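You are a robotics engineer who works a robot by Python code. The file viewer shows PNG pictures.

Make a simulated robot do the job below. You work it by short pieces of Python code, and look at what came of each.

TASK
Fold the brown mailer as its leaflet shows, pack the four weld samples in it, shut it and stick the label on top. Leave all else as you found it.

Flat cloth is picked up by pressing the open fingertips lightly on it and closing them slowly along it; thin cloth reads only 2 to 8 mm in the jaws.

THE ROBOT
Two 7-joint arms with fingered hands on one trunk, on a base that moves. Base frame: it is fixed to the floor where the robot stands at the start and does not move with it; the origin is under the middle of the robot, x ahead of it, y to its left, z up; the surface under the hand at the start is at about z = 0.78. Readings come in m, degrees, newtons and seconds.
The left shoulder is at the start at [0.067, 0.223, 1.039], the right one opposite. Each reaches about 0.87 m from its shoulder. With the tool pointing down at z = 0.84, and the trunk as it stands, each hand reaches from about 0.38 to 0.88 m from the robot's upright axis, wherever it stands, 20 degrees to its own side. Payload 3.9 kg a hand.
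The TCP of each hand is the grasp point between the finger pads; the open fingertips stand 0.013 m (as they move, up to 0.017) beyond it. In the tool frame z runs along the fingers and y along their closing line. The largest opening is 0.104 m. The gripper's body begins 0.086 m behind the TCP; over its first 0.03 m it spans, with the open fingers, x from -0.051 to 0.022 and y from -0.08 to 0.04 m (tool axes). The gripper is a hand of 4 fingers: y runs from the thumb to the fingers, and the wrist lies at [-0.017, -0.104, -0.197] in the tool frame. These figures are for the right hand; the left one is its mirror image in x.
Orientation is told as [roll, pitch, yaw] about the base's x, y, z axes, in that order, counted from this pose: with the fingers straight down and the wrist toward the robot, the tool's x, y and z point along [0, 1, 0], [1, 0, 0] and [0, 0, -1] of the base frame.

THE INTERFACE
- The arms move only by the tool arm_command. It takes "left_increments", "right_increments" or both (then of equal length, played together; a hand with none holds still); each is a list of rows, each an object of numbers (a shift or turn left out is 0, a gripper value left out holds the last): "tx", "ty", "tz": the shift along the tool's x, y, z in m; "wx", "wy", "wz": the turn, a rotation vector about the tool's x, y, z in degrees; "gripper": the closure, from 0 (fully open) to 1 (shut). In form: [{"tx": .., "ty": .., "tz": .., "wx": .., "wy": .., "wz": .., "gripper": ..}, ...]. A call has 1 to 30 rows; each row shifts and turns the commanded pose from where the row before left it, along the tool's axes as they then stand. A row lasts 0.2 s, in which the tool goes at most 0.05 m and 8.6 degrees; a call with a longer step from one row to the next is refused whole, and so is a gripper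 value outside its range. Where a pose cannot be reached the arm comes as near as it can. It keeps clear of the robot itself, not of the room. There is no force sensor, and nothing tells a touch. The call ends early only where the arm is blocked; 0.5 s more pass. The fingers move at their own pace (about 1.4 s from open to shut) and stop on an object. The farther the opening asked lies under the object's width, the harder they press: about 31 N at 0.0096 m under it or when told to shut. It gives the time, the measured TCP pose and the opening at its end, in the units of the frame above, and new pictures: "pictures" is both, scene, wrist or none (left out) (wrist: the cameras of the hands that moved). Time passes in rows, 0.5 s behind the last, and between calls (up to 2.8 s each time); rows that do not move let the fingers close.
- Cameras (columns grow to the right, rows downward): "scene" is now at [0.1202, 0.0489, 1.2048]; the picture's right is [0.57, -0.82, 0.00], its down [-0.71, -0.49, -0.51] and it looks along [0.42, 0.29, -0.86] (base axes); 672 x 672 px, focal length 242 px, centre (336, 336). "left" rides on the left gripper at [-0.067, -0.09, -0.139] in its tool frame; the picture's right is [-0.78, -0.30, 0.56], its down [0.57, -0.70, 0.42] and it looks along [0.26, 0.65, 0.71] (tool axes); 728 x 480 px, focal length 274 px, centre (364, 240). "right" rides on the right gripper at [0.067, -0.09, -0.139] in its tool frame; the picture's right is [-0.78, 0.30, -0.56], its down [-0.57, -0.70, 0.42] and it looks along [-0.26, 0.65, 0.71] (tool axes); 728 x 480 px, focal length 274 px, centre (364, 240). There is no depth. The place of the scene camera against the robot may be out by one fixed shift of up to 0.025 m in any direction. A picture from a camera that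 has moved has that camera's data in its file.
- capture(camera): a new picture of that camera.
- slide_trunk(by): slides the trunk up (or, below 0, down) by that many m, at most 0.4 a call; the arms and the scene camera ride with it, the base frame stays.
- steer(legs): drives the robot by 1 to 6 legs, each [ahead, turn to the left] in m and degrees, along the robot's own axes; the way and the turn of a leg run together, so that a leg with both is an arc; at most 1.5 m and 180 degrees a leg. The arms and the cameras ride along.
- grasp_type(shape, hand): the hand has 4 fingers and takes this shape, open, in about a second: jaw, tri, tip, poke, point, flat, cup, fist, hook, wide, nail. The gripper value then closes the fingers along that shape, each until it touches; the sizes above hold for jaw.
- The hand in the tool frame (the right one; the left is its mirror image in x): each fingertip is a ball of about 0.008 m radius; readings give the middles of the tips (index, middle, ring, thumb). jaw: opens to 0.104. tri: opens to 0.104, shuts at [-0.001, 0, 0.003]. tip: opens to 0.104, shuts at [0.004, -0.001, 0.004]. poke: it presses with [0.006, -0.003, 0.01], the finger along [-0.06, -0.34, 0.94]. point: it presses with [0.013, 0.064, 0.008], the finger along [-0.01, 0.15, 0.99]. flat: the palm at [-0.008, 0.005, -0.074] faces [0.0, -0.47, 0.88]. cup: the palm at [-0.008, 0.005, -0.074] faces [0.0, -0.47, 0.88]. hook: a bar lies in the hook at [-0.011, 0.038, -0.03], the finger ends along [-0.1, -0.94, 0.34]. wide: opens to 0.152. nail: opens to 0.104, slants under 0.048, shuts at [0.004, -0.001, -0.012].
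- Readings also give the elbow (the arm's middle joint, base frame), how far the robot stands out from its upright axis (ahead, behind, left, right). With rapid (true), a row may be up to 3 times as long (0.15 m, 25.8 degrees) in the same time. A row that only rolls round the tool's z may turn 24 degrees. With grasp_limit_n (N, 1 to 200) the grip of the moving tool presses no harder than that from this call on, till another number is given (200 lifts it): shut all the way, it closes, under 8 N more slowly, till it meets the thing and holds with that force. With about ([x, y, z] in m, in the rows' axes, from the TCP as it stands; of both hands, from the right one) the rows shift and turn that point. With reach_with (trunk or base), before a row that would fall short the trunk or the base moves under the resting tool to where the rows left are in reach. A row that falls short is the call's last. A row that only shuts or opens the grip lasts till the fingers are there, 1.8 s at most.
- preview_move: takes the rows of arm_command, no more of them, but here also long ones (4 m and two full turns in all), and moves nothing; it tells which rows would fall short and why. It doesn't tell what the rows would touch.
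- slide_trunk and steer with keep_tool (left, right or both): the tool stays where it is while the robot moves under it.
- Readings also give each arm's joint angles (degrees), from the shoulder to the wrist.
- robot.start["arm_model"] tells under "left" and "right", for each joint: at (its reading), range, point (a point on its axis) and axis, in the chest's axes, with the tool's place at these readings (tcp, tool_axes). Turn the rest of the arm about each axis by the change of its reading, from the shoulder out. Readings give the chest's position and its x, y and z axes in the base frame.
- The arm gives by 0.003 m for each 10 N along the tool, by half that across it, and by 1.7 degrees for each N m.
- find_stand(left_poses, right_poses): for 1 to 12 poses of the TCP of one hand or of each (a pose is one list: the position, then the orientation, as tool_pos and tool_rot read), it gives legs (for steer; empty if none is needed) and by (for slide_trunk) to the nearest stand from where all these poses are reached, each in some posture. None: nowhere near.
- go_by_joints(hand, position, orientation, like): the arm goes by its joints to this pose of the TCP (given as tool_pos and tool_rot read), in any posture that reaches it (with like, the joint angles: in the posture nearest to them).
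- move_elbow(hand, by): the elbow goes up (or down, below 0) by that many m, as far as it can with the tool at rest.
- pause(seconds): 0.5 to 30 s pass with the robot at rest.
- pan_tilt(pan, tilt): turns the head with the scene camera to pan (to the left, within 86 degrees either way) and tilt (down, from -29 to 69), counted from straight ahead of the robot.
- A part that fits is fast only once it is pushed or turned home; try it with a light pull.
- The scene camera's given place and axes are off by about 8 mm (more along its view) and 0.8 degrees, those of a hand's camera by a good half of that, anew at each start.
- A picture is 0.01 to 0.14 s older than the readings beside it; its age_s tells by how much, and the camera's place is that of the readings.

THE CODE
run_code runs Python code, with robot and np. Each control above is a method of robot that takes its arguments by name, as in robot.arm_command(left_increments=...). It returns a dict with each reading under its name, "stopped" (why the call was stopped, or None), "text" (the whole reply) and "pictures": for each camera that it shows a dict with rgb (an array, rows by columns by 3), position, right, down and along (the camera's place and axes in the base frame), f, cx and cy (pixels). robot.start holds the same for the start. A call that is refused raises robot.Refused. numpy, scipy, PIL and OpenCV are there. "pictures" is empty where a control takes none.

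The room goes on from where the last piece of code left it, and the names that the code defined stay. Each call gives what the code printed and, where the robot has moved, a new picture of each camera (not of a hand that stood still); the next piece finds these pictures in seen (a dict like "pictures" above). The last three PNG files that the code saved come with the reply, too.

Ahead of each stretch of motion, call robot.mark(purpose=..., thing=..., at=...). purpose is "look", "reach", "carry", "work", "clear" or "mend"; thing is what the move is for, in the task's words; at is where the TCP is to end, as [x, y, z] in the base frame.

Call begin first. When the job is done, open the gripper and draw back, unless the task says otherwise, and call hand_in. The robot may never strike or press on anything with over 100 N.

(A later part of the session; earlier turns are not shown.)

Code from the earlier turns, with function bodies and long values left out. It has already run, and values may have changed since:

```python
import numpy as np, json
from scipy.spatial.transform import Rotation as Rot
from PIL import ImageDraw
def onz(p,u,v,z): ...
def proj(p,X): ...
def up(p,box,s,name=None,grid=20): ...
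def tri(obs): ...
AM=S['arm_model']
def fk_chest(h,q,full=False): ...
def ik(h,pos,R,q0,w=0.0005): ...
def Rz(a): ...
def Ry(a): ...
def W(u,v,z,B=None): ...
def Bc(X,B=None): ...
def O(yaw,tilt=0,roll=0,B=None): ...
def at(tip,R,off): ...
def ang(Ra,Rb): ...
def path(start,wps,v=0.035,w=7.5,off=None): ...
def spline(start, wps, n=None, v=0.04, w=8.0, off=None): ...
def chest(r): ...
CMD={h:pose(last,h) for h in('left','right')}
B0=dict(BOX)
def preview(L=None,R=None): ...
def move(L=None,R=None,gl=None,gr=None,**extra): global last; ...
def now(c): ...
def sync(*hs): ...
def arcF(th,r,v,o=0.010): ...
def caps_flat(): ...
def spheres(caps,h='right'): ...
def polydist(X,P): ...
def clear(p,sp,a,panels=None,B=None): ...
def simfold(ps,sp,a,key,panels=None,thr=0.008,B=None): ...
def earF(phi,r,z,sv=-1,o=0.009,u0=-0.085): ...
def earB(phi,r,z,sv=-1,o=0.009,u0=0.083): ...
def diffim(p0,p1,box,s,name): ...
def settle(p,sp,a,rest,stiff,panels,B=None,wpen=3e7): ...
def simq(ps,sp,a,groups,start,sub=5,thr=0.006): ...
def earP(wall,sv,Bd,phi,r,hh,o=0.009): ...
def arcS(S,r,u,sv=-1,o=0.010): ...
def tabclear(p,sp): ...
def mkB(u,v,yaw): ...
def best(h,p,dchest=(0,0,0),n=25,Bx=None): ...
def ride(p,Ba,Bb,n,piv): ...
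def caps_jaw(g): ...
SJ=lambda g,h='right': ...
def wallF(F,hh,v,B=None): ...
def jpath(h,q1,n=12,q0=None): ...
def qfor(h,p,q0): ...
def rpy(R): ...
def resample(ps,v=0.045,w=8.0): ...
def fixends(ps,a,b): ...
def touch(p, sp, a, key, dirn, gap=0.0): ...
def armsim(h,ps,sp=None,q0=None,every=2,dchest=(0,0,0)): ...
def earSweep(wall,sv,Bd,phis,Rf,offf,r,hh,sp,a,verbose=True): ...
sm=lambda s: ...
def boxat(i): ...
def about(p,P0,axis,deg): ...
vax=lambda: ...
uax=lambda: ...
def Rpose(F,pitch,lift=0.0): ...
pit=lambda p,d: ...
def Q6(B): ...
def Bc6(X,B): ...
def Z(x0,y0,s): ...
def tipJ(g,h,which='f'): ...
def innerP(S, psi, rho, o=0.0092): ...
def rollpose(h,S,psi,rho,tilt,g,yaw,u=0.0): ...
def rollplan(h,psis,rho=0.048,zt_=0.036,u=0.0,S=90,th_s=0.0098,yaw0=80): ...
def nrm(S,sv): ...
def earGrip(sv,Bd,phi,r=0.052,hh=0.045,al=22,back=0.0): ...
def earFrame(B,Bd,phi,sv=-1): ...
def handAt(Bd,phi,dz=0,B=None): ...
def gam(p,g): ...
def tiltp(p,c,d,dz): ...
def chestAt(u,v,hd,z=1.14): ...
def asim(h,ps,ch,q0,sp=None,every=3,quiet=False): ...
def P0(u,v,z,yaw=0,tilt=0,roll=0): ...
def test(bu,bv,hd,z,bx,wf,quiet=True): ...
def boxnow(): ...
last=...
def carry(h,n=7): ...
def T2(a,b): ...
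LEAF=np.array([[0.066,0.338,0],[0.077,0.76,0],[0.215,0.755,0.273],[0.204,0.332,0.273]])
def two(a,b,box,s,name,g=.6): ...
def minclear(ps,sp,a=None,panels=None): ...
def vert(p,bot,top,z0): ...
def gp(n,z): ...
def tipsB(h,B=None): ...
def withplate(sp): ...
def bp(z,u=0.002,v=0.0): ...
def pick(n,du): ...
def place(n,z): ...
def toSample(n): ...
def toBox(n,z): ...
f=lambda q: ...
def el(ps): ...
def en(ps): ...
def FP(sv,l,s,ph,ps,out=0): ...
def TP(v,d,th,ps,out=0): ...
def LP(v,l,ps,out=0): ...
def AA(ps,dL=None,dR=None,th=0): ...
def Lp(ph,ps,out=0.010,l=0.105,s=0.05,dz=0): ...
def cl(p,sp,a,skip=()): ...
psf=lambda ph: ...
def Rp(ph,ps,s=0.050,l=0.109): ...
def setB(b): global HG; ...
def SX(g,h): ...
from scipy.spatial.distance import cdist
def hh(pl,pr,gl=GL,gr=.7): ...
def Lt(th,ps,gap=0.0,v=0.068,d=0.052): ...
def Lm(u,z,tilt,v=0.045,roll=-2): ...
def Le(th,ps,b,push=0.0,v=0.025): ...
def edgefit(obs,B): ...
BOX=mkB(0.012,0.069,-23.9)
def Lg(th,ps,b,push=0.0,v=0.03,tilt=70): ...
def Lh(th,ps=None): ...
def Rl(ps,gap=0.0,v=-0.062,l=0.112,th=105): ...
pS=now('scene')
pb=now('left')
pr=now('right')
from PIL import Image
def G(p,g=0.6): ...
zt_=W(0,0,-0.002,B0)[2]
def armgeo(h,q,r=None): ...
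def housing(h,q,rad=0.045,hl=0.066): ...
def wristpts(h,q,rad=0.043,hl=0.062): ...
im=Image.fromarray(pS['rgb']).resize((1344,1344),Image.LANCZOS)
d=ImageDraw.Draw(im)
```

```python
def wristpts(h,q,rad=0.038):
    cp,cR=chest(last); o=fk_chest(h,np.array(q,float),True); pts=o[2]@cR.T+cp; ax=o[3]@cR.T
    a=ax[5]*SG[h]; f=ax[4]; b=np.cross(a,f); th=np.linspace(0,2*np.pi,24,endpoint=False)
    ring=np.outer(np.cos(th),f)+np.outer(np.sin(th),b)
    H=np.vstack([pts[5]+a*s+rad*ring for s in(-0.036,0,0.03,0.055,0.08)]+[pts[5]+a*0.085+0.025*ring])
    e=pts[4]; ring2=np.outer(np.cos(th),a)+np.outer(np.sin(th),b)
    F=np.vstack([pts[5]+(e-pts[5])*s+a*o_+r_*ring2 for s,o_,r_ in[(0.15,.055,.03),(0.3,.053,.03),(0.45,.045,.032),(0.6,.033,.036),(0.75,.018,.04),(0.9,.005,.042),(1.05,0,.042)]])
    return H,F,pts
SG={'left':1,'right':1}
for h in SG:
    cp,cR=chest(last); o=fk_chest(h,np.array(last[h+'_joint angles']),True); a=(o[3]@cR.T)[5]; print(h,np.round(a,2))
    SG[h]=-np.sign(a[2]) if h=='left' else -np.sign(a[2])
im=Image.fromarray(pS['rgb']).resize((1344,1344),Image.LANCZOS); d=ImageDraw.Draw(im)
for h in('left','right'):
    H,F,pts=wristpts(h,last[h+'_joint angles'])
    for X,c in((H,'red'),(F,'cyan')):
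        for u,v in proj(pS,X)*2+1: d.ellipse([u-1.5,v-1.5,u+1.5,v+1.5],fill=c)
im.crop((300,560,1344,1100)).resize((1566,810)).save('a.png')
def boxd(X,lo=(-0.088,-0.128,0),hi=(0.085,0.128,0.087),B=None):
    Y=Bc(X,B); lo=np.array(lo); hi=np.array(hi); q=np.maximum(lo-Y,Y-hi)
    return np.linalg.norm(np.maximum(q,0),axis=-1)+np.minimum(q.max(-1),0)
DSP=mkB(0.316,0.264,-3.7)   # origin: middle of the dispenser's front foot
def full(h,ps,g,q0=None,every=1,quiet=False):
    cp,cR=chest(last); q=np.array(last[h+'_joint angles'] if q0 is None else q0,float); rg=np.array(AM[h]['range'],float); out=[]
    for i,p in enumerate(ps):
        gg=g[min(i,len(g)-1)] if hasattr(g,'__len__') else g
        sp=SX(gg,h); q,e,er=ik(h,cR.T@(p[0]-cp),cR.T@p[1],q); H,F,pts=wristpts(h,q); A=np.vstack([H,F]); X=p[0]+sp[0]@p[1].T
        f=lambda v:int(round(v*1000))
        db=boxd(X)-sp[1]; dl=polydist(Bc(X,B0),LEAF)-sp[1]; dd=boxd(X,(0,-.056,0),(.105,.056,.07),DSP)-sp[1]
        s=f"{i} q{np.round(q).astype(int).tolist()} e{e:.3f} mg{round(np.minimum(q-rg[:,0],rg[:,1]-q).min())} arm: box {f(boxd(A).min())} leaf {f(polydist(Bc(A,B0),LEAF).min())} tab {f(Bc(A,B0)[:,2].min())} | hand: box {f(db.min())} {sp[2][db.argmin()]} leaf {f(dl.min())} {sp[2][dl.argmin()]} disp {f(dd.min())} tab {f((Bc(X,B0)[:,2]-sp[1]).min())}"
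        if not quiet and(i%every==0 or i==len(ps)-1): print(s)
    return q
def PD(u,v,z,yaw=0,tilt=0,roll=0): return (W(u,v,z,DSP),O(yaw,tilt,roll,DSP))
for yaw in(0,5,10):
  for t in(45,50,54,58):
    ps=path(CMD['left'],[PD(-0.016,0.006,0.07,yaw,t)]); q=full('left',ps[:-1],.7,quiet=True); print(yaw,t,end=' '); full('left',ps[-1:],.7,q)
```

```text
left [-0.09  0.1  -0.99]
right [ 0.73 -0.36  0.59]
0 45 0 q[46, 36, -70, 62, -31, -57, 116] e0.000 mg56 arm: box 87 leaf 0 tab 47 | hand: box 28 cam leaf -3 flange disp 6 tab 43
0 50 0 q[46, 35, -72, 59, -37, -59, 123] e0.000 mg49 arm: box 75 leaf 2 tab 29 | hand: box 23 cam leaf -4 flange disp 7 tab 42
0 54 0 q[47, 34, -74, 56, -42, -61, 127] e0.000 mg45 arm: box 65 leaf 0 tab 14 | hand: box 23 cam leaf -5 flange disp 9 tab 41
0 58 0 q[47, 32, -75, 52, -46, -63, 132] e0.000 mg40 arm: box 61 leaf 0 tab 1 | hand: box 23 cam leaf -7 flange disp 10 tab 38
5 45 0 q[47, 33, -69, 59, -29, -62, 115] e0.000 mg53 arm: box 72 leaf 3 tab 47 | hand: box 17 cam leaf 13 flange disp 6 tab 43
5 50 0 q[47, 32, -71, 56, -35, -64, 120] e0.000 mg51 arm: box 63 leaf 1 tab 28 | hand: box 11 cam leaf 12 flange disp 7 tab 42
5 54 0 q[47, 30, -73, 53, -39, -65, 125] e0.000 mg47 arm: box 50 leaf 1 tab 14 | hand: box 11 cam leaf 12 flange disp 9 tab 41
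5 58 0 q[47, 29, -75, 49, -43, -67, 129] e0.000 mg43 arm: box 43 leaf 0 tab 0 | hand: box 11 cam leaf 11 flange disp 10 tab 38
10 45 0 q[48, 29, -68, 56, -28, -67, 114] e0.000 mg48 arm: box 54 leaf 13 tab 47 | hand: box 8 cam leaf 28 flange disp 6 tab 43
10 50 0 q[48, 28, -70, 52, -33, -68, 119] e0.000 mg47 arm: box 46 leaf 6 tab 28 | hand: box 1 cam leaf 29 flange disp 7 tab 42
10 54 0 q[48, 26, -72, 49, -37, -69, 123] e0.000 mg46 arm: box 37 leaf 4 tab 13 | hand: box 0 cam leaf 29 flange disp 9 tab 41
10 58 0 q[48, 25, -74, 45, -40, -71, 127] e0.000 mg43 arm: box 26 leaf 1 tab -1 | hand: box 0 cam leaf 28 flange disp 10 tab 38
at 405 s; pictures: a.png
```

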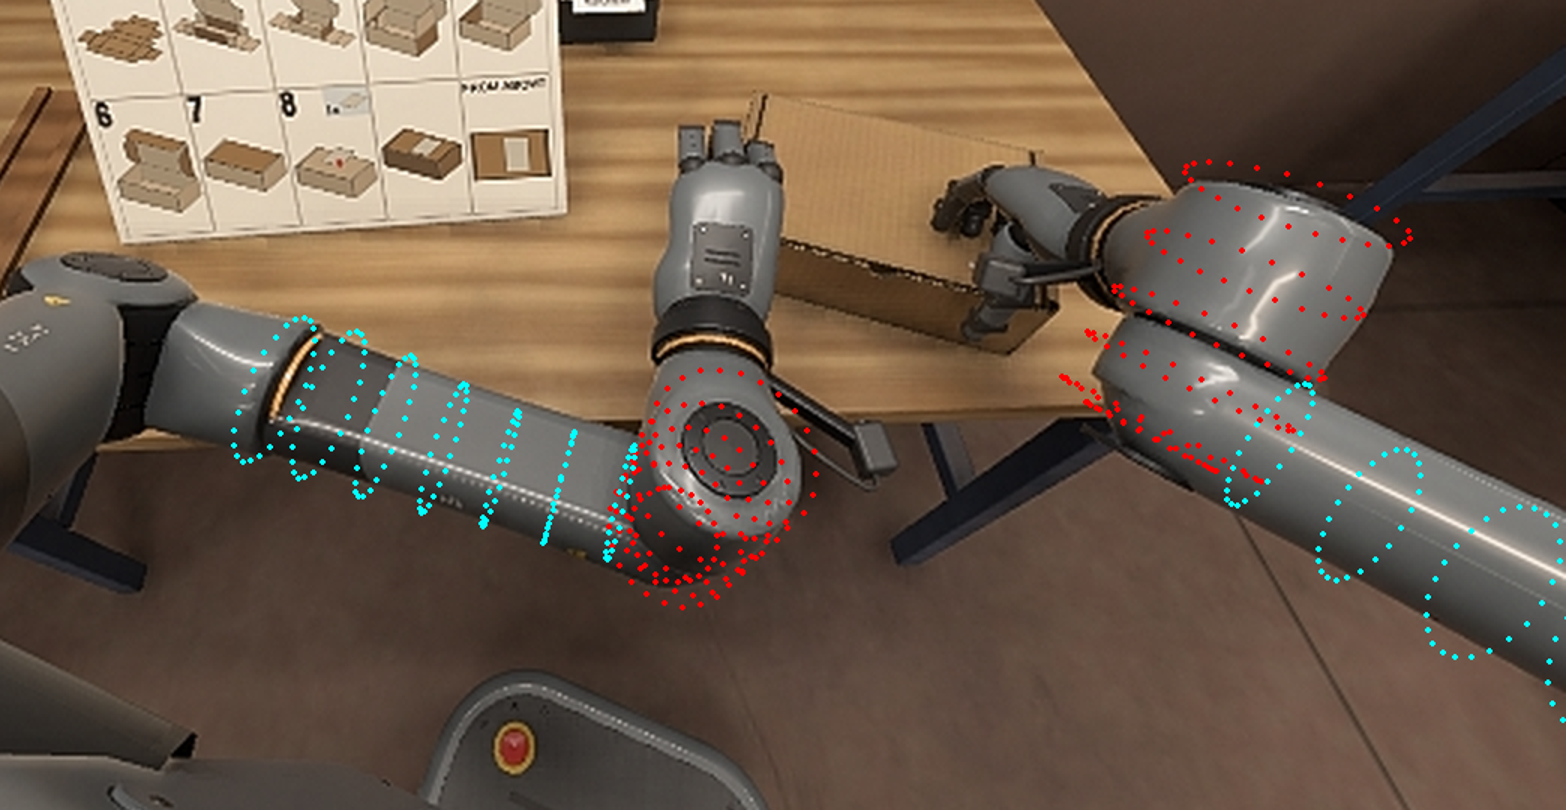

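```python
def clr(h,p,g,q0):
    cp,cR=chest(last); sp=SX(g,h); q,e,er=ik(h,cR.T@(p[0]-cp),cR.T@p[1],q0); H,F,pts=wristpts(h,q); A=np.vstack([H,F]); X=p[0]+sp[0]@p[1].T
    db=boxd(X)-sp[1]; dl=polydist(Bc(X,B0),LEAF)-sp[1]; dd=boxd(X,(0,-.056,0),(.105,.056,.07),DSP)-sp[1]
    return q,e,np.array([boxd(A).min(),polydist(Bc(A,B0),LEAF).min(),Bc(A,B0)[:,2].min(),db.min(),dl.min()]),dd.min()
qq=np.array([48,29,-68,56,-28,-67,114.]); res=[]
for v in(0.008,0,-0.01,-0.02):
 for yaw in(5,10,15,20,25,30):
  for t in(35,40,45,50):
   for ro in(0,-8,-15):
    p=PD(-0.016,v,0.07,yaw,t,ro); q,e,c,dd=clr('left',p,.7,qq)
    a=np.degrees(np.arccos(p[1][2,1]))
    if e<0.002: res.append((c.min(),v,yaw,t,ro,round(a),np.round(c*1000).astype(int).tolist(),round(dd*1000),np.round(q).astype(int).tolist()))
for t in(35,40,45,50):
    for r_ in sorted([r for r in res if r[3]==t],reverse=True)[:6]: print(r_[1:])
```

```text
(0, 20, 35, -15, 56, [37, 43, 75, 46, 39], -1, [47, 26, -60, 56, -20, -69, 120])
(-0.02, 10, 35, -8, 55, [44, 38, 79, 37, 40], 1, [49, 28, -63, 58, -19, -62, 112])
(-0.02, 15, 35, -15, 56, [36, 44, 75, 43, 45], -1, [48, 26, -61, 56, -20, -65, 119])
(-0.01, 15, 35, -8, 55, [35, 45, 79, 37, 45], 1, [49, 26, -62, 56, -18, -67, 112])
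(0.008, 20, 35, -8, 55, [35, 45, 79, 40, 41], 1, [48, 25, -61, 55, -18, -71, 113])
(0, 15, 35, -8, 55, [44, 37, 79, 40, 35], 1, [48, 28, -62, 58, -18, -67, 112])
(0.008, 20, 40, -15, 52, [41, 34, 58, 33, 37], 1, [47, 25, -62, 54, -25, -71, 124])
(0, 20, 40, -15, 52, [34, 41, 58, 31, 45], 1, [48, 24, -63, 52, -24, -71, 124])
(-0.01, 15, 40, -15, 52, [42, 33, 58, 31, 40], 1, [47, 26, -63, 55, -25, -67, 124])
(-0.02, 15, 40, -15, 52, [33, 41, 58, 28, 50], 1, [48, 24, -64, 52, -25, -66, 124])
(0.008, 15, 40, -8, 50, [51, 26, 62, 28, 30], 2, [47, 28, -64, 57, -24, -68, 117])
(0, 15, 40, -8, 50, [44, 33, 62, 25, 38], 2, [48, 27, -64, 55, -24, -68, 117])
(0, 15, 45, -15, 47, [44, 21, 40, 18, 35], 3, [47, 26, -65, 53, -30, -69, 129])
(0.008, 20, 45, -15, 47, [34, 32, 40, 18, 42], 3, [48, 23, -65, 50, -28, -73, 128])
(0.008, 25, 45, -15, 47, [18, 44, 40, 16, 57], 3, [50, 19, -65, 43, -27, -76, 129])
(0, 20, 45, -15, 47, [27, 39, 40, 15, 50], 3, [49, 22, -65, 48, -28, -72, 129])
(-0.02, 10, 45, -15, 47, [44, 21, 40, 15, 39], 2, [47, 26, -67, 53, -31, -64, 129])
(-0.01, 15, 45, -15, 47, [35, 31, 40, 15, 45], 3, [48, 24, -66, 51, -30, -69, 129])
(0.008, 15, 50, -15, 42, [39, 13, 22, 8, 32], 4, [46, 25, -66, 49, -35, -71, 133])
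(-0.01, 10, 50, -15, 42, [40, 11, 22, 3, 34], 4, [47, 25, -67, 50, -37, -66, 134])
(0, 15, 50, -15, 42, [32, 21, 22, 3, 40], 4, [47, 23, -66, 47, -35, -70, 133])
(0.008, 10, 50, 0, 40, [48, 4, 28, 3, 27], 7, [48, 28, -71, 53, -33, -68, 119])
(-0.02, 5, 50, -15, 42, [49, 2, 22, 5, 27], 2, [46, 27, -68, 51, -39, -62, 135])
(0.008, 20, 50, -15, 42, [23, 30, 22, 2, 48], 5, [48, 21, -67, 44, -32, -74, 133])
at 405 s; pictures: none, as the robot has not moved
```

```python
def OI(yaw,dn,rho=0,B=None): return O(yaw,90-dn,0,B)@Rz(180+rho)
def PI(u,v,z,yaw,dn,rho=0,B=None): return (W(u,v,z,B or DSP),OI(yaw,dn,rho,B or DSP))
qq=np.array([48,29,-68,56,-28,-67,-66.]); res=[]
for v in(0.008,0,-0.01,-0.02):
 for yaw in(0,5,10,15,20,25):
  for dn in(0,5,10,15,20):
   for ro in(-10,0,10):
    p=PI(-0.018,v,0.07,yaw,dn,ro); q,e,c,dd=clr('left',p,.85,qq)
    a=np.degrees(np.arccos(-p[1][2,1]))
    if e<0.002: res.append((c.min(),v,yaw,dn,ro,round(a),np.round(c*1000).astype(int).tolist(),round(dd*1000),np.round(q).astype(int).tolist()))
for dn in(0,5,10,15,20):
    for r_ in sorted([r for r in res if r[3]==dn],reverse=True)[:7]: print(r_[1:])
    print()
```

```text
(0.008, 25, 0, -10, 10, [9, 87, 89, 46, 15], -4, [54, 15, -58, 42, -1, -67, -72])
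(-0.02, 15, 0, -10, 10, [8, 85, 89, 45, 13], 1, [54, 20, -65, 50, 4, -62, -74])
(0, 15, 0, 0, 0, [8, 84, 88, 47, 9], 2, [53, 18, -59, 48, 1, -67, -85])
(0, 20, 0, -10, 10, [10, 83, 89, 48, 8], -1, [52, 18, -58, 48, -1, -65, -75])
(-0.01, 20, 0, -10, 10, [8, 88, 89, 43, 18], -1, [55, 17, -63, 46, 3, -65, -73])
(-0.02, 10, 0, 0, 0, [7, 88, 88, 43, 15], 4, [53, 18, -62, 49, 3, -64, -87])
(0.008, 20, 0, 0, 0, [7, 87, 88, 45, 15], -1, [55, 16, -61, 43, 4, -69, -82])

(-0.02, 20, 5, -10, 11, [22, 98, 108, 52, 25], 0, [55, 14, -56, 43, 5, -65, -79])
(-0.01, 25, 5, -10, 11, [22, 99, 107, 52, 30], -3, [58, 13, -61, 39, 9, -66, -74])
(0.008, 25, 5, 0, 5, [21, 100, 106, 55, 25], -2, [59, 11, -57, 34, 8, -70, -84])
(-0.02, 15, 5, 0, 5, [21, 99, 106, 50, 26], 3, [56, 14, -59, 43, 8, -67, -89])
(-0.01, 20, 5, 0, 5, [21, 101, 106, 50, 30], 1, [59, 13, -62, 38, 11, -68, -85])
(0, 25, 5, 0, 5, [21, 106, 106, 50, 33], -2, [61, 9, -60, 30, 11, -69, -84])
(-0.02, 25, 5, -10, 11, [20, 108, 107, 47, 40], -3, [60, 10, -60, 34, 9, -65, -75])

(-0.02, 25, 10, 0, 10, [38, 125, 125, 56, 49], -1, [70, 5, -81, 19, 40, -63, -85])
(-0.01, 25, 10, 0, 10, [38, 114, 125, 60, 39], -1, [65, 8, -64, 27, 22, -68, -86])
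(-0.02, 20, 10, 0, 10, [38, 111, 125, 58, 36], 2, [62, 10, -59, 34, 16, -68, -90])
(-0.02, 25, 10, -10, 14, [39, 108, 126, 60, 36], -2, [60, 11, -57, 36, 13, -66, -79])
(0, 25, 10, 10, 14, [34, 122, 121, 58, 44], 2, [79, 4, -128, 21, 87, -62, -88])
(0.008, 25, 10, 10, 14, [34, 113, 120, 61, 36], 2, [70, 6, -84, 19, 43, -68, -93])
(-0.02, 20, 10, 10, 14, [34, 130, 121, 51, 53], 4, [74, 5, -101, 20, 58, -64, -93])

(-0.02, 20, 15, 10, 18, [51, 123, 138, 65, 48], 6, [79, 5, -118, 21, 83, -61, -96])
(-0.02, 25, 15, 0, 15, [56, 117, 143, 70, 44], 1, [73, 6, -86, 20, 51, -63, -88])
(0, 25, 15, 10, 18, [52, 113, 139, 72, 39], 3, [79, 5, -123, 21, 88, -62, -93])
(-0.01, 20, 15, 10, 18, [51, 111, 138, 69, 38], 6, [68, 5, -64, 20, 29, -68, -103])
(-0.02, 15, 15, 10, 18, [51, 109, 138, 66, 37], 8, [64, 9, -58, 31, 21, -70, -106])
(-0.01, 25, 15, 0, 15, [56, 106, 143, 74, 34], 1, [66, 6, -56, 24, 22, -68, -92])
(-0.02, 20, 15, 0, 15, [56, 105, 143, 71, 32], 3, [63, 11, -59, 34, 23, -69, -94])

(-0.02, 20, 20, 10, 22, [68, 114, 155, 78, 44], 7, [80, 6, -117, 21, 88, -62, -101])
(-0.02, 25, 20, 0, 20, [73, 110, 160, 83, 39], 2, [80, 7, -113, 21, 85, -60, -90])
(-0.02, 15, 20, 10, 22, [68, 105, 155, 79, 35], 9, [68, 11, -68, 30, 38, -70, -107])
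(-0.01, 20, 20, 10, 22, [68, 106, 155, 82, 34], 7, [74, 7, -84, 20, 55, -67, -104])
(-0.01, 25, 20, 0, 20, [73, 99, 160, 87, 29], 2, [69, 6, -59, 20, 32, -67, -96])
(-0.02, 20, 20, 0, 20, [73, 98, 160, 84, 28], 5, [66, 12, -62, 32, 33, -69, -97])
(0.008, 25, 20, 10, 22, [69, 99, 155, 89, 26], 5, [79, 8, -114, 21, 86, -64, -99])
at 405 s; pictures: none, as the robot has not moved
```

```python
cp,cR=chest(last)
def ikw(h,p,q0):
    q,e,er=ik(h,cR.T@(p[0]-cp),cR.T@p[1],np.array(q0,float)); return q,e
def fkw(h,q):
    p,R_=fk_chest(h,q); return (cp+cR@p,cR@R_)
YL,DN,RHO=18,8,4
PRE=PI(-0.018-0.05,-0.012-0.016,0.078,YL,DN,RHO)
q0=np.array(last['left_joint angles']); q1,e=ikw('left',PRE,[55,16,-60,50,8,-70,-90]); print(np.round(q1),e)
# wrist position, flange axis and roll are blended
ow=np.array([0.017,-0.104,-0.197]); fa=np.array([0,.6,.8])
def rollpath(A,B_,n,sw,sa,sr,bump):
    w0=A[0]+A[1]@ow; w1=B_[0]+B_[1]@ow; a0=A[1]@fa; a1=B_[1]@fa
    rv=np.cross(a0,a1); rv=rv/np.linalg.norm(rv)*np.arccos(a0@a1)
    Re=Rot.from_rotvec(rv).as_matrix()@A[1]; r=Rot.from_matrix(Re.T@B_[1]).as_rotvec()@fa
    if r<0: r+=2*np.pi
    out=[]
    for s in np.linspace(0,1,n+1)[1:]:
        R_=Rot.from_rotvec(rv*sa(s)).as_matrix()@A[1]@Rot.from_rotvec(fa*r*sr(s)).as_matrix()
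        out.append((w0+(w1-w0)*sw(s)+bump(s)-R_@ow,R_))
    return out,np.degrees(r)
sm=lambda s:3*s*s-2*s**3
Lp,r=rollpath(CMD['left'],PRE,26,lambda s:sm(s)**1.3,lambda s:sm(s),lambda s:min(1,s/0.94),lambda s:np.array([0,0,0.035])*np.sin(np.pi*s))
print(r,max(ang(a[1],b[1]) for a,b in zip([CMD['left']]+Lp,Lp)),max(np.linalg.norm(a[0]-b[0]) for a,b in zip([CMD['left']]+Lp,Lp)))
full('left',Lp,.72,every=2)
WAIT=(W(0.03,-0.125,0.165),O(85,0,0))
Rp=spline(CMD['right'],[(CMD['right'][0]+[0,0,0.022],CMD['right'][1]),(W(-0.05,-0.08,0.145),O(30,1,2)),WAIT],n=16,v=0.02,w=7)
print(len(Rp)); full('right',Rp,list(np.linspace(.3,.7,16)),every=2)
print([hh(Lp[i],Rp[min(i,len(Rp)-1)],.72,.5) for i in range(0,26,4)])
preview(Lp,Rp)
```

```text
[ 54.  16. -58.  55.   9. -81. -89.] 1.2996102080642108e-07
171.13527855284514 7.5331993864732905 0.017229242106005738
0 q[33, 37, -80, 118, -46, -99, 90] e0.000 mg16 arm: box 206 leaf 229 tab 110 | hand: box 44 th leaf 157 ring disp 331 tab 120
2 q[36, 38, -82, 119, -42, -101, 77] e0.000 mg14 arm: box 205 leaf 226 tab 119 | hand: box 49 th leaf 153 ring disp 327 tab 123
4 q[40, 40, -82, 120, -36, -102, 64] e0.000 mg13 arm: box 200 leaf 221 tab 128 | hand: box 57 th leaf 144 ring disp 316 tab 122
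6 q[43, 41, -83, 119, -29, -103, 52] e0.000 mg12 arm: box 188 leaf 215 tab 137 | hand: box 57 idx leaf 129 ring disp 299 tab 115
8 q[46, 42, -82, 118, -20, -103, 40] e0.000 mg12 arm: box 170 leaf 208 tab 143 | hand: box 56 idx2 leaf 109 mid disp 275 tab 112
10 q[50, 42, -82, 115, -11, -101, 28] e0.000 mg14 arm: box 148 leaf 199 tab 147 | hand: box 46 idx2 leaf 85 th disp 247 tab 114
12 q[54, 42, -83, 110, -1, -98, 16] e0.000 mg17 arm: box 121 leaf 190 tab 149 | hand: box 38 palm leaf 59 th disp 215 tab 105
14 q[59, 41, -83, 104, 8, -94, 2] e0.000 mg21 arm: box 95 leaf 181 tab 151 | hand: box 35 palm leaf 39 th disp 179 tab 90
16 q[63, 39, -85, 96, 17, -90, -12] e0.000 mg25 arm: box 72 leaf 171 tab 150 | hand: box 41 palm leaf 39 th disp 144 tab 75
18 q[66, 37, -87, 87, 25, -86, -28] e0.000 mg29 arm: box 61 leaf 158 tab 148 | hand: box 39 palm leaf 56 th disp 111 tab 63
20 q[69, 33, -89, 78, 32, -81, -44] e0.000 mg34 arm: box 57 leaf 144 tab 144 | hand: box 36 palm leaf 72 th2 disp 83 tab 53
22 q[72, 29, -92, 70, 37, -78, -60] e0.000 mg37 arm: box 51 leaf 134 tab 138 | hand: box 37 palm leaf 76 cam disp 64 tab 45
24 q[73, 26, -94, 64, 41, -75, -71] e0.000 mg40 arm: box 44 leaf 129 tab 131 | hand: box 36 palm leaf 65 cam disp 55 tab 35
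25 q[72, 26, -94, 63, 41, -75, -71] e0.000 mg40 arm: box 40 leaf 128 tab 127 | hand: box 35 palm leaf 64 cam disp 54 tab 31
16
0 q[37, 68, -59, 129, 29, -62, 70] e0.000 mg15 arm: box 189 leaf 421 tab 218 | hand: box 5 mid leaf 314 idx disp 378 tab 92
2 q[40, 72, -57, 130, 39, -57, 59] e0.000 mg14 arm: box 203 leaf 436 tab 246 | hand: box 28 mid leaf 319 idx disp 379 tab 115
4 q[45, 75, -56, 125, 54, -50, 41] e0.000 mg19 arm: box 210 leaf 448 tab 271 | hand: box 44 mid leaf 329 idx disp 380 tab 131
6 q[48, 75, -56, 120, 70, -47, 21] e0.000 mg24 arm: box 217 leaf 455 tab 291 | hand: box 51 mid leaf 336 idx disp 381 tab 138
8 q[51, 73, -54, 113, 84, -49, -1] e0.000 mg31 arm: box 229 leaf 462 tab 311 | hand: box 57 mid leaf 343 idx2 disp 383 tab 144
10 q[53, 69, -51, 104, 96, -55, -20] e0.000 mg40 arm: box 241 leaf 469 tab 310 | hand: box 61 mid leaf 350 idx2 disp 386 tab 148
12 q[55, 64, -49, 94, 103, -63, -37] e0.000 mg50 arm: box 246 leaf 475 tab 310 | hand: box 64 mid leaf 358 idx2 disp 384 tab 151
14 q[59, 58, -48, 82, 107, -72, -52] e0.000 mg43 arm: box 248 leaf 479 tab 311 | hand: box 66 mid leaf 367 idx2 disp 381 tab 153
15 q[61, 55, -48, 76, 109, -77, -59] e0.000 mg38 arm: box 249 leaf 480 tab 311 | hand: box 66 mid leaf 372 idx2 disp 380 tab 153
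[(75, 'cam', 'cam'), (153, 'flange', 'cam'), (179, 'palm', 'idx2'), (204, 'palm', 'idx2'), (174, 'flange', 'idx2'), (147, 'flange', 'idx2'), (142, 'flange', 'idx2')]
rows 26 every row is in reach
left fingertips at the last pose, as now bent (base frame): [[0.503, 0.507, 0.836], [0.513, 0.49, 0.835], [0.521, 0.469, 0.834], [0.514, 0.499, 0.882]]
right fingertips at the last pose, as now bent (base frame): [[0.348, 0.183, 0.941], [0.369, 0.176, 0.942], [0.391, 0.173, 0.945], [0.34, 0.093, 0.942]]
at 405 s; pictures: scene
```

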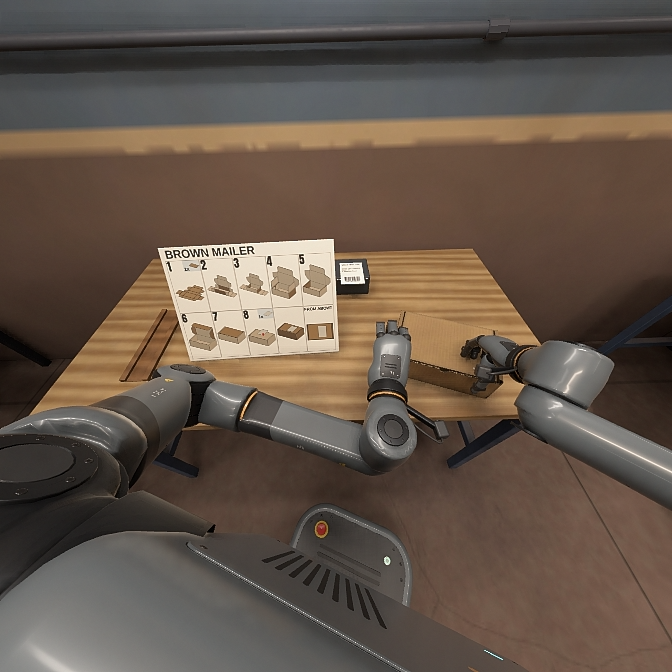

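```python
def LPL(u,v,z,dn,yl=YL,d0=DN,rho=RHO,B=None):
    # the left hand as it holds the label, pitched down by dn about the label's own cross axis
    B=B or BOX; return (W(u,v,z,B),Rz(B['yaw'])@Ry(dn)@Rz(-B['yaw'])@OI(yl,d0,rho,B))
for dn in(10,15,20,25):
    z=0.086+0.108*np.sin(np.radians(dn)); pl=LPL(0.06-0.108*np.cos(np.radians(dn)),-0.032,z,dn)
    q,e,c,_=clr('left',pl,1.0,[50,30,-70,100,0,-80,-80]); print('dn',dn,np.round(q),round(e,3),np.round(c*1000))
    for yaw,t,ro in((60,10,0),(85,0,0),(85,15,0),(100,15,0),(75,20,0),(90,25,0)):
        R_=O(yaw,t,ro); prr=at(W(0.04,-0.025,0.096),R_,tipJ(1,'right'))
        q2,e2=ikw('right',prr,[55,64,-49,94,103,-63,-37])
        Hl=np.vstack(wristpts('left',q)[:2]); Hr=np.vstack(wristpts('right',q2)[:2]); sp=SX(1,'right'); Xr=prr[0]+sp[0]@prr[1].T
        print('   ',yaw,t,ro,hh(pl,prr,1,1),'arm-arm',int(cdist(Hl,Hr).min()*1000),'Larm-Rhand',int((cdist(Hl,Xr)-sp[1]).min()*1000),np.round(q2).astype(int).tolist(),round(e2,3))
```

```text
dn 10 [  64.    0.  -77.   77.   29. -101.  -78.] 0.0 [161. 273. 186. -20. 297.]
    60 10 0 (4, 'flange', 'cam') arm-arm 11 Larm-Rhand 21 [49, 55, -53, 96, 88, -44, -23] 0.0
    85 0 0 (49, 'th', 'idx') arm-arm 28 Larm-Rhand 62 [60, 45, -54, 77, 102, -67, -53] 0.0
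    85 15 0 (48, 'th', 'idx') arm-arm 43 Larm-Rhand 73 [53, 45, -46, 73, 113, -65, -66] 0.0
    100 15 0 (44, 'th', 'idx2') arm-arm 33 Larm-Rhand 114 [60, 35, -43, 54, 113, -83, -82] 0.0
    75 20 0 (36, 'palm', 'cam') arm-arm 38 Larm-Rhand 56 [46, 49, -43, 83, 111, -54, -58] 0.0
    90 25 0 (46, 'th', 'idx2') arm-arm 51 Larm-Rhand 105 [51, 39, -37, 62, 118, -75, -79] 0.0
dn 15 [  69.    2.  -77.   78.   39. -101.  -78.] 0.0 [173. 275. 211.  -8. 298.]
    60 10 0 (-10, 'flange', 'cam') arm-arm 7 Larm-Rhand 21 [49, 55, -53, 96, 88, -44, -23] 0.0
    85 0 0 (42, 'flange', 'cam') arm-arm 12 Larm-Rhand 49 [60, 45, -54, 77, 102, -67, -53] 0.0
    85 15 0 (45, 'ring', 'th2') arm-arm 31 Larm-Rhand 68 [53, 45, -46, 73, 113, -65, -66] 0.0
    100 15 0 (41, 'th', 'idx2') arm-arm 26 Larm-Rhand 106 [60, 35, -43, 54, 113, -83, -82] 0.0
    75 20 0 (28, 'palm', 'cam') arm-arm 29 Larm-Rhand 58 [46, 49, -43, 83, 111, -54, -58] 0.0
    90 25 0 (43, 'th', 'idx1') arm-arm 47 Larm-Rhand 103 [51, 39, -37, 62, 118, -75, -79] 0.0
dn 20 [  70.    1.  -73.   76.   43. -102.  -82.] 0.0 [183. 278. 234.   3. 300.]
    60 10 0 (-23, 'palm', 'cam') arm-arm 1 Larm-Rhand 30 [49, 55, -53, 96, 88, -44, -23] 0.0
    85 0 0 (28, 'flange', 'cam') arm-arm 10 Larm-Rhand 39 [60, 45, -54, 77, 102, -67, -53] 0.0
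    85 15 0 (40, 'th', 'idx1') arm-arm 22 Larm-Rhand 68 [53, 45, -46, 73, 113, -65, -66] 0.0
    100 15 0 (36, 'th', 'idx1') arm-arm 21 Larm-Rhand 101 [60, 35, -43, 54, 113, -83, -82] 0.0
    75 20 0 (24, 'palm', 'cam') arm-arm 22 Larm-Rhand 65 [46, 49, -43, 83, 111, -54, -58] 0.0
    90 25 0 (37, 'th', 'idx1') arm-arm 46 Larm-Rhand 105 [51, 39, -37, 62, 118, -75, -79] 0.0
dn 25 [  71.    0.  -69.   73.   46. -104.  -86.] 0.0 [195. 282. 248.  14. 302.]
    60 10 0 (-34, 'palm', 'cam') arm-arm 3 Larm-Rhand 21 [49, 55, -53, 96, 88, -44, -23] 0.0
    85 0 0 (15, 'flange', 'cam') arm-arm 3 Larm-Rhand 35 [60, 45, -54, 77, 102, -67, -53] 0.0
    85 15 0 (34, 'th', 'idx1') arm-arm 22 Larm-Rhand 73 [53, 45, -46, 73, 113, -65, -66] 0.0
    100 15 0 (31, 'th', 'idx1') arm-arm 16 Larm-Rhand 99 [60, 35, -43, 54, 113, -83, -82] 0.0
    75 20 0 (22, 'palm', 'cam') arm-arm 25 Larm-Rhand 72 [46, 49, -43, 83, 111, -54, -58] 0.0
    90 25 0 (32, 'th', 'idx1') arm-arm 47 Larm-Rhand 110 [51, 39, -37, 62, 118, -75, -79] 0.0
at 405 s; pictures: none, as the robot has not moved
```

```python
WAIT=(W(0.035,-0.125,0.155),O(85,28,0))
Rp=spline(CMD['right'],[(CMD['right'][0]+[0,0,0.022],CMD['right'][1]),(W(-0.05,-0.08,0.145),O(28,8,2)),WAIT],n=22,v=0.02,w=6)
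gR=[.3,.3]+list(np.linspace(.3,.95,len(Rp)-2))
print(len(Rp)); full('right',Rp,gR,every=3)
print([hh(Lp[i],Rp[min(i,len(Rp)-1)],.72,gR[min(i,len(Rp)-1)]) for i in range(0,26,4)])
robot.mark(purpose='reach',thing='label (left hand; the right lets go of the lid)',at=PRE[0].tolist())
r=move(Lp[:8],Rp[:8],0.7,gR[:8])
pa=now('right'); pb1=now('left')
Image.fromarray(pa['rgb']).resize((1456,960),Image.LANCZOS).save('r.png')
```

```text
22
0 q[37, 68, -60, 129, 29, -62, 70] e0.000 mg15 arm: box 188 leaf 420 tab 216 | hand: box 3 mid leaf 314 idx disp 377 tab 90
3 q[39, 74, -57, 130, 36, -53, 60] e0.000 mg14 arm: box 202 leaf 443 tab 241 | hand: box 35 mid leaf 321 idx disp 380 tab 118
6 q[41, 78, -57, 126, 48, -40, 43] e0.000 mg18 arm: box 200 leaf 462 tab 254 | hand: box 43 th leaf 335 idx disp 384 tab 130
9 q[45, 80, -58, 121, 70, -29, 17] e0.000 mg23 arm: box 201 leaf 478 tab 267 | hand: box 45 th leaf 345 idx disp 388 tab 132
12 q[44, 77, -51, 111, 102, -33, -20] e0.000 mg33 arm: box 211 leaf 497 tab 262 | hand: box 47 th leaf 357 idx disp 393 tab 134
15 q[42, 69, -41, 97, 118, -47, -47] e0.000 mg46 arm: box 213 leaf 521 tab 248 | hand: box 49 th leaf 369 idx disp 397 tab 136
18 q[45, 60, -37, 81, 125, -62, -64] e0.000 mg39 arm: box 216 leaf 544 tab 239 | hand: box 50 th leaf 382 idx2 disp 396 tab 137
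21 q[52, 50, -35, 61, 127, -79, -79] e0.000 mg36 arm: box 218 leaf 562 tab 230 | hand: box 52 th leaf 394 idx2 disp 396 tab 139
[(73, 'cam', 'cam'), (129, 'flange', 'cam'), (165, 'flange', 'cam'), (201, 'flange', 'idx2'), (175, 'flange', 'idx2'), (170, 'flange', 'idx2'), (169, 'flange', 'idx2')]
t 407.3 stopped None
  >> left joints allow a turn about the tool's z of: [250.0, -90.0]
  >> right joints allow a turn about the tool's z of: [130.0, -200.0]
left err mm [-0.1 -0.9  1.2] deg 0.2 w 0.0281 q [  45.   41.  -83.  119.  -24. -103.   46.]
   tips(box mm) [[-59, 167, 140], [-58, 179, 157], [-58, 188, 176], [-99, 193, 135]] tool [[-9.1, 23.1, 4.0], [11.6, 23.1, 4.3], [32.9, 23.8, -0.2], [-0.1, -23.6, 2.6]]
right err mm [0.3 0.5 0.1] deg 0.2 w 0.0548 q [ 43.  79. -58. 124.  53. -36.  36.]
   tips(box mm) [[-18, -57, 149], [-7, -74, 148], [3, -93, 150], [-74, -102, 138]] tool [[9.4, 35.4, 3.6], [-11.0, 36.1, 4.3], [-32.5, 34.7, 0.7], [0.3, -36.6, 2.9]]
at 407 s; pictures: scene, right, left, r.png
```

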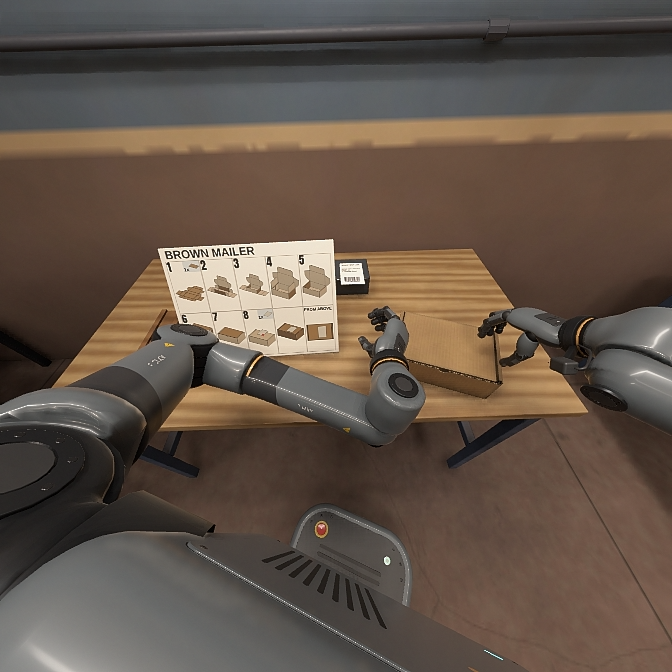

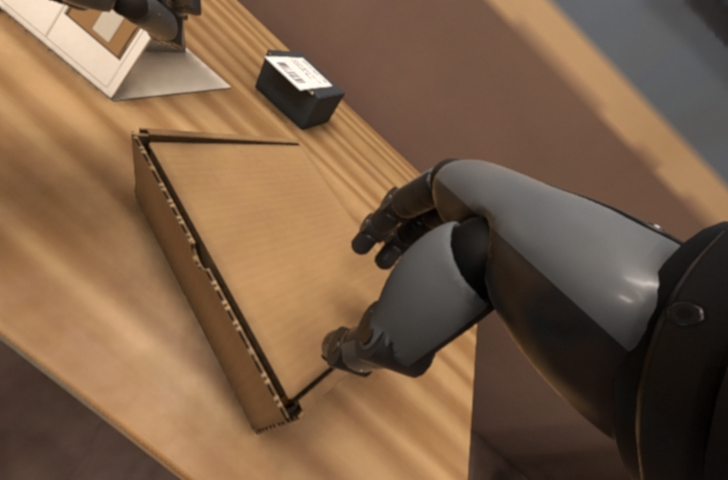

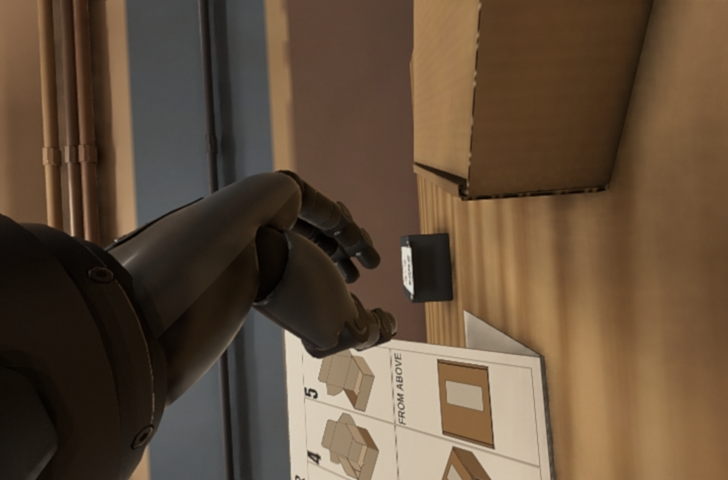

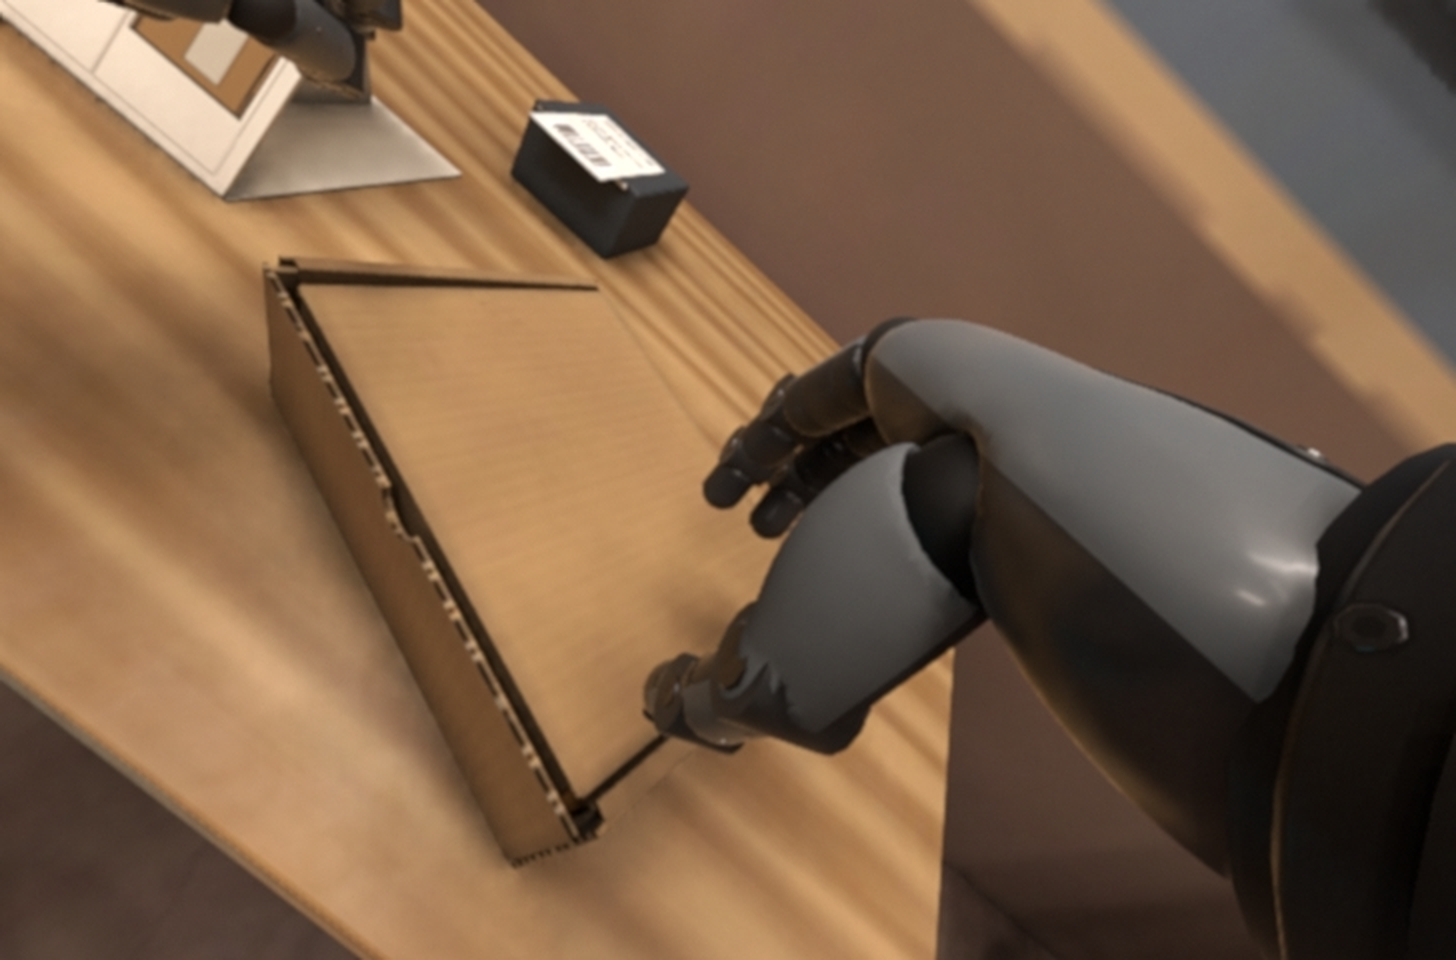

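```python
up(G(pa,.7),(245,40,355,135),11,'a.png',5)
up(G(pb1,.7),(385,222,465,312),11,'b.png',5)
up(pb1,(385,335,535,470),8,'c.png',10)
```

```text
at 407 s; pictures: a.png, b.png, c.png
```

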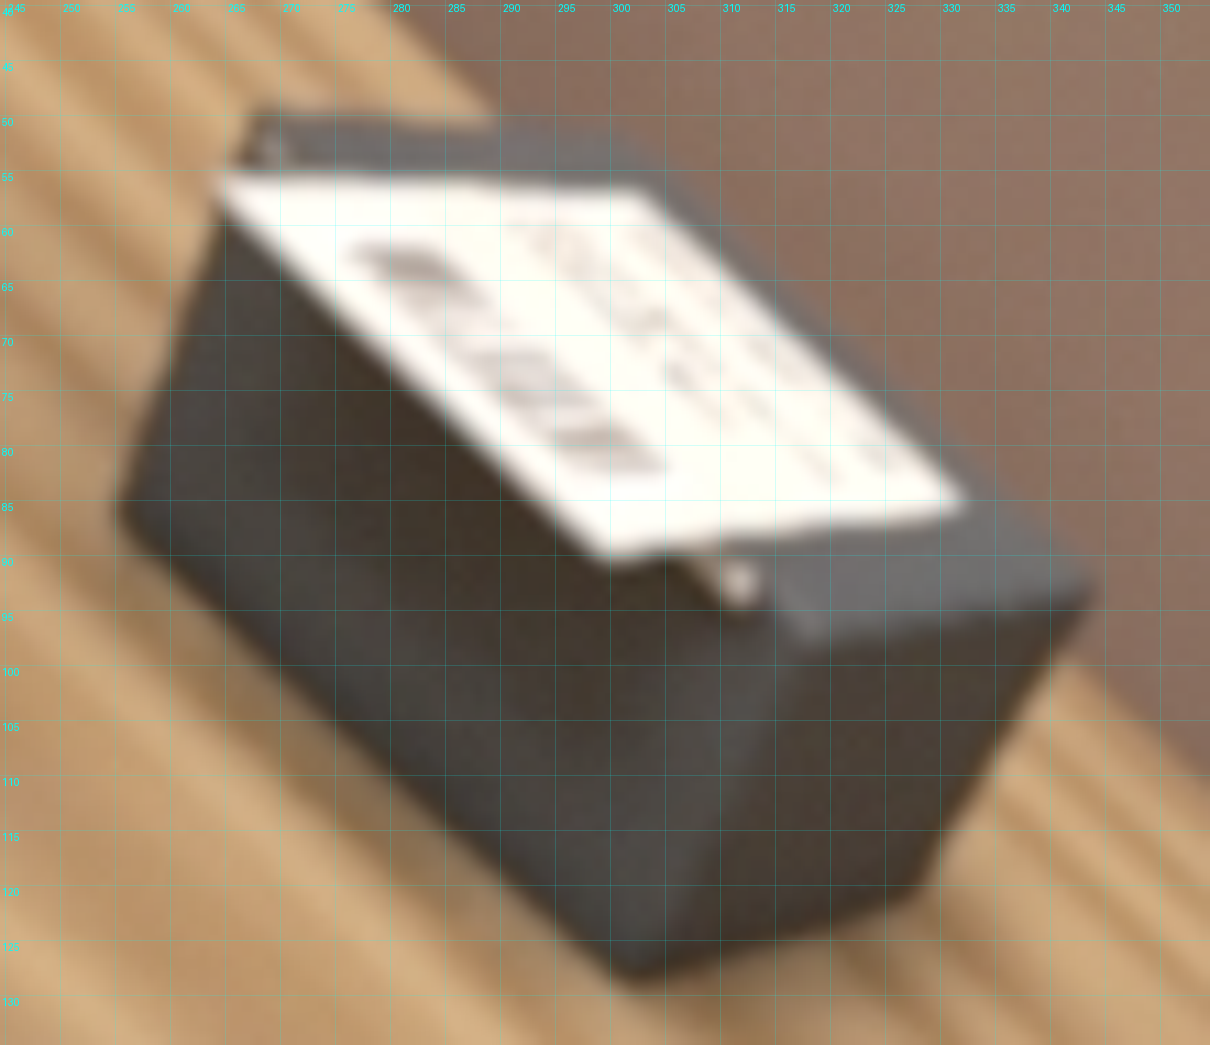

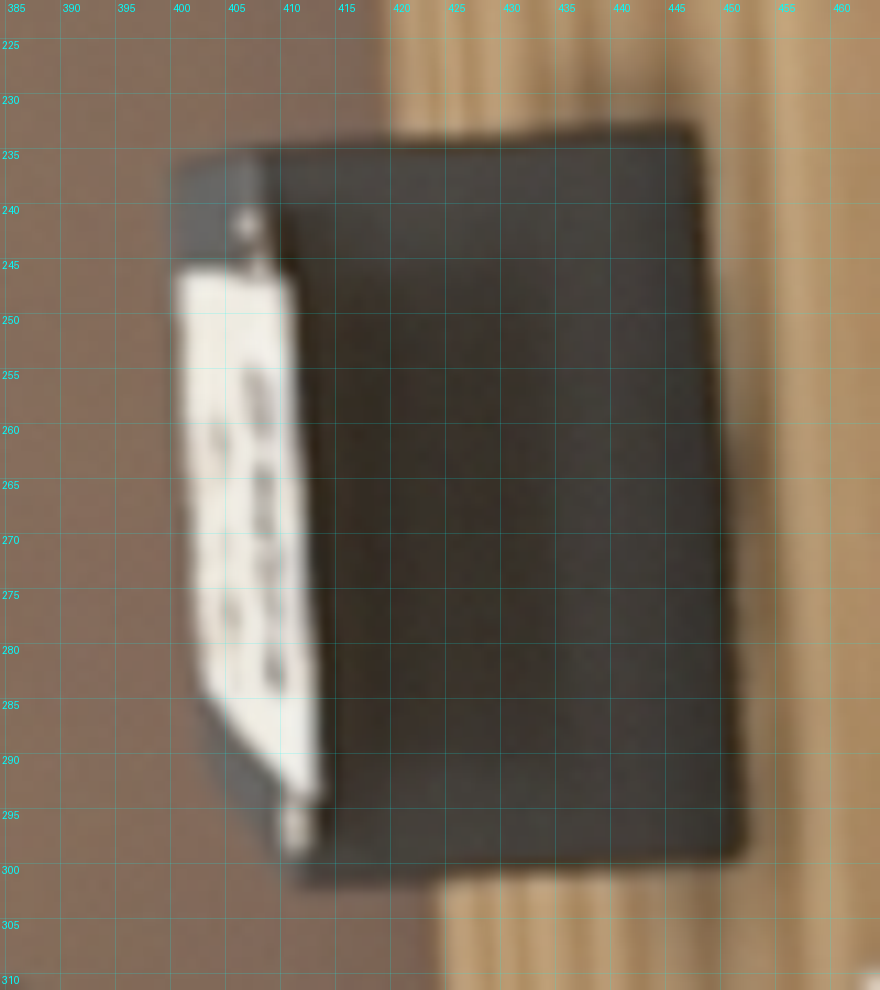

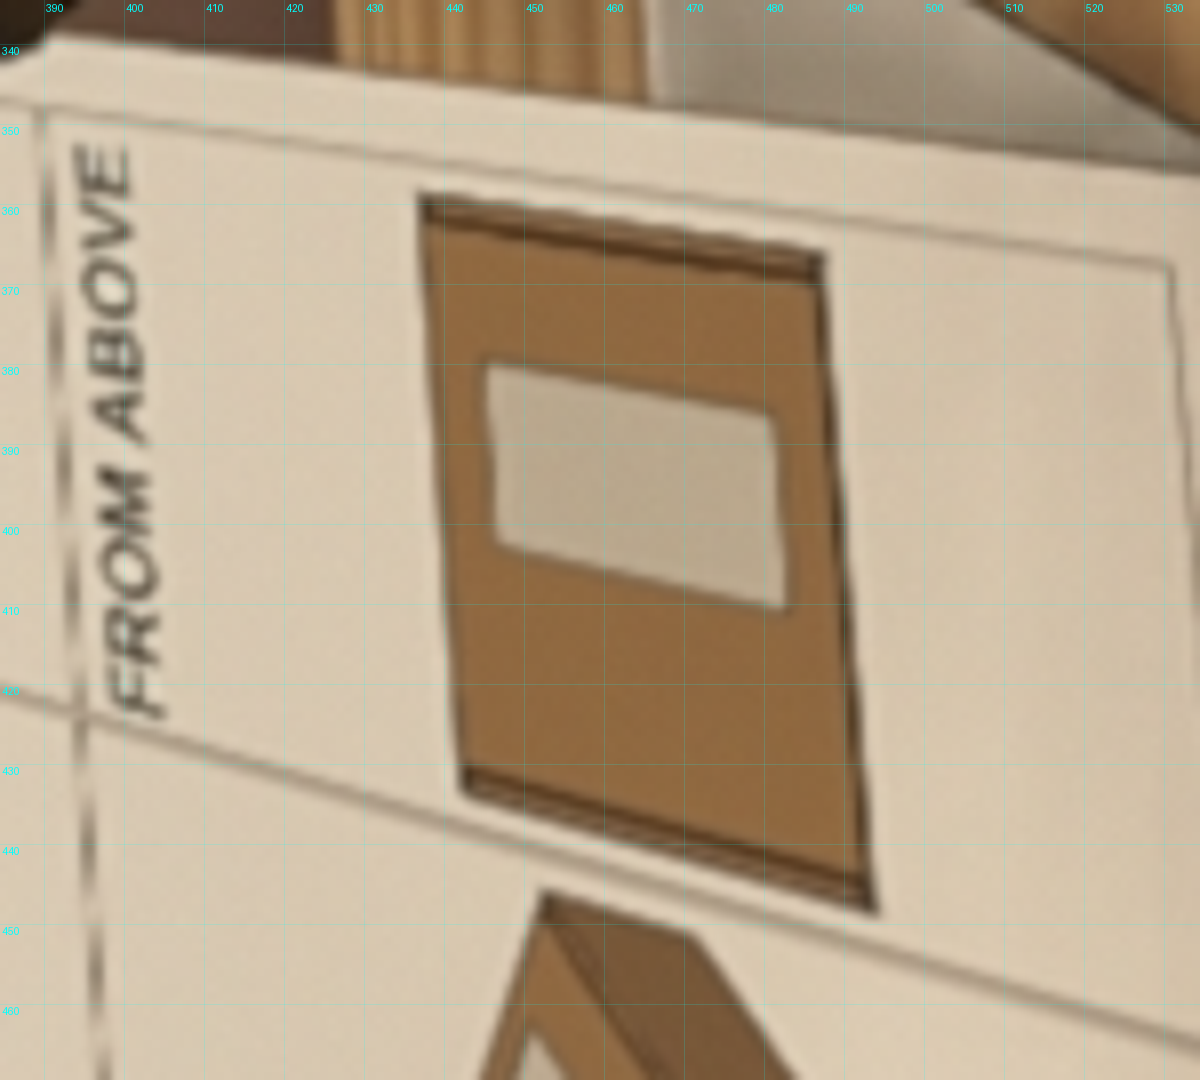

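```python
import cv2
src=np.float32([[436.5,358.3],[487.8,365.8],[494.5,449.5],[441.8,434]]); dst=np.float32([[0.083,-.125],[-0.085,-.125],[-0.085,.125],[0.083,.125]])
Hm=cv2.getPerspectiveTransform(src,dst)
lab=cv2.perspectiveTransform(np.float32([[[444.7,379.2],[481.6,386],[483.3,411.2],[446.2,402.7]]]),Hm)[0]; print(np.round(lab,4),lab.mean(0))
C={}
for nm,obs in dict(nearR=[(pa,299.8,91.3),(pb1,411.3,246.5),(pb,391.5,290.8)],nearL=[(pa,262.5,55.3),(pb1,414.2,295)],farR=[(pa,333.5,86),(pb1,400.3,245.7),(pb,390,276.7)],farL=[(pa,302.8,56.3),(pb1,402.5,284.5)],
    footFR=[(pa,302.3,130),(pb1,448.5,232.3),(pr,249,41),(pb,421.5,311)],footFL=[(pa,254.5,87),(pb1,452.8,300)],topFR=[(pa,317.5,98.5),(pb1,408.5,235)],topFL=[(pa,267.5,49),(pb1,411.5,302.5)],bar=[(pa,312,92.5),(pb1,407,242)]).items():
    X,e=tri(obs); C[nm]=X; print(nm,np.round(Bc(X,DSP),4),[x.tolist() for x in e])
```

```text
[[ 0.0589 -0.0594]
 [-0.0613 -0.0595]
 [-0.0604  0.0173]
 [ 0.0595  0.0174]] [-0.00083667 -0.02104142]
nearR [-0.0402 -0.0355  0.0729] [[-0.1, -1.3], [0.4, -0.0], [0.8, -0.0]]
nearL [-0.0431  0.0421  0.0742] [[-0.0, -0.2], [0.2, -0.1]]
farR [ 0.0762 -0.0364  0.0773] [[-0.0, -1.4], [0.9, -0.5], [0.2, -0.1]]
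farL [0.0733 0.0422 0.0786] [[-0.1, -1.1], [0.7, -0.6]]
footFR [-0.0035 -0.0547  0.0012] [[-0.4, -0.8], [0.6, 0.3], [0.2, -0.6], [1.0, -0.3]]
footFL [-0.0063  0.0612  0.0018] [[-0.1, -1.1], [0.9, -0.6]]
topFR [-0.0107 -0.0556  0.0718] [[0.0, -0.8], [0.6, -0.5]]
topFL [-0.0076  0.0613  0.0737] [[-0.1, -1.0], [0.6, -0.5]]
bar [-0.0155 -0.044   0.0754] [[-0.0, -1.2], [0.8, -0.6]]
at 407 s; pictures: none, as the robot has not moved
```

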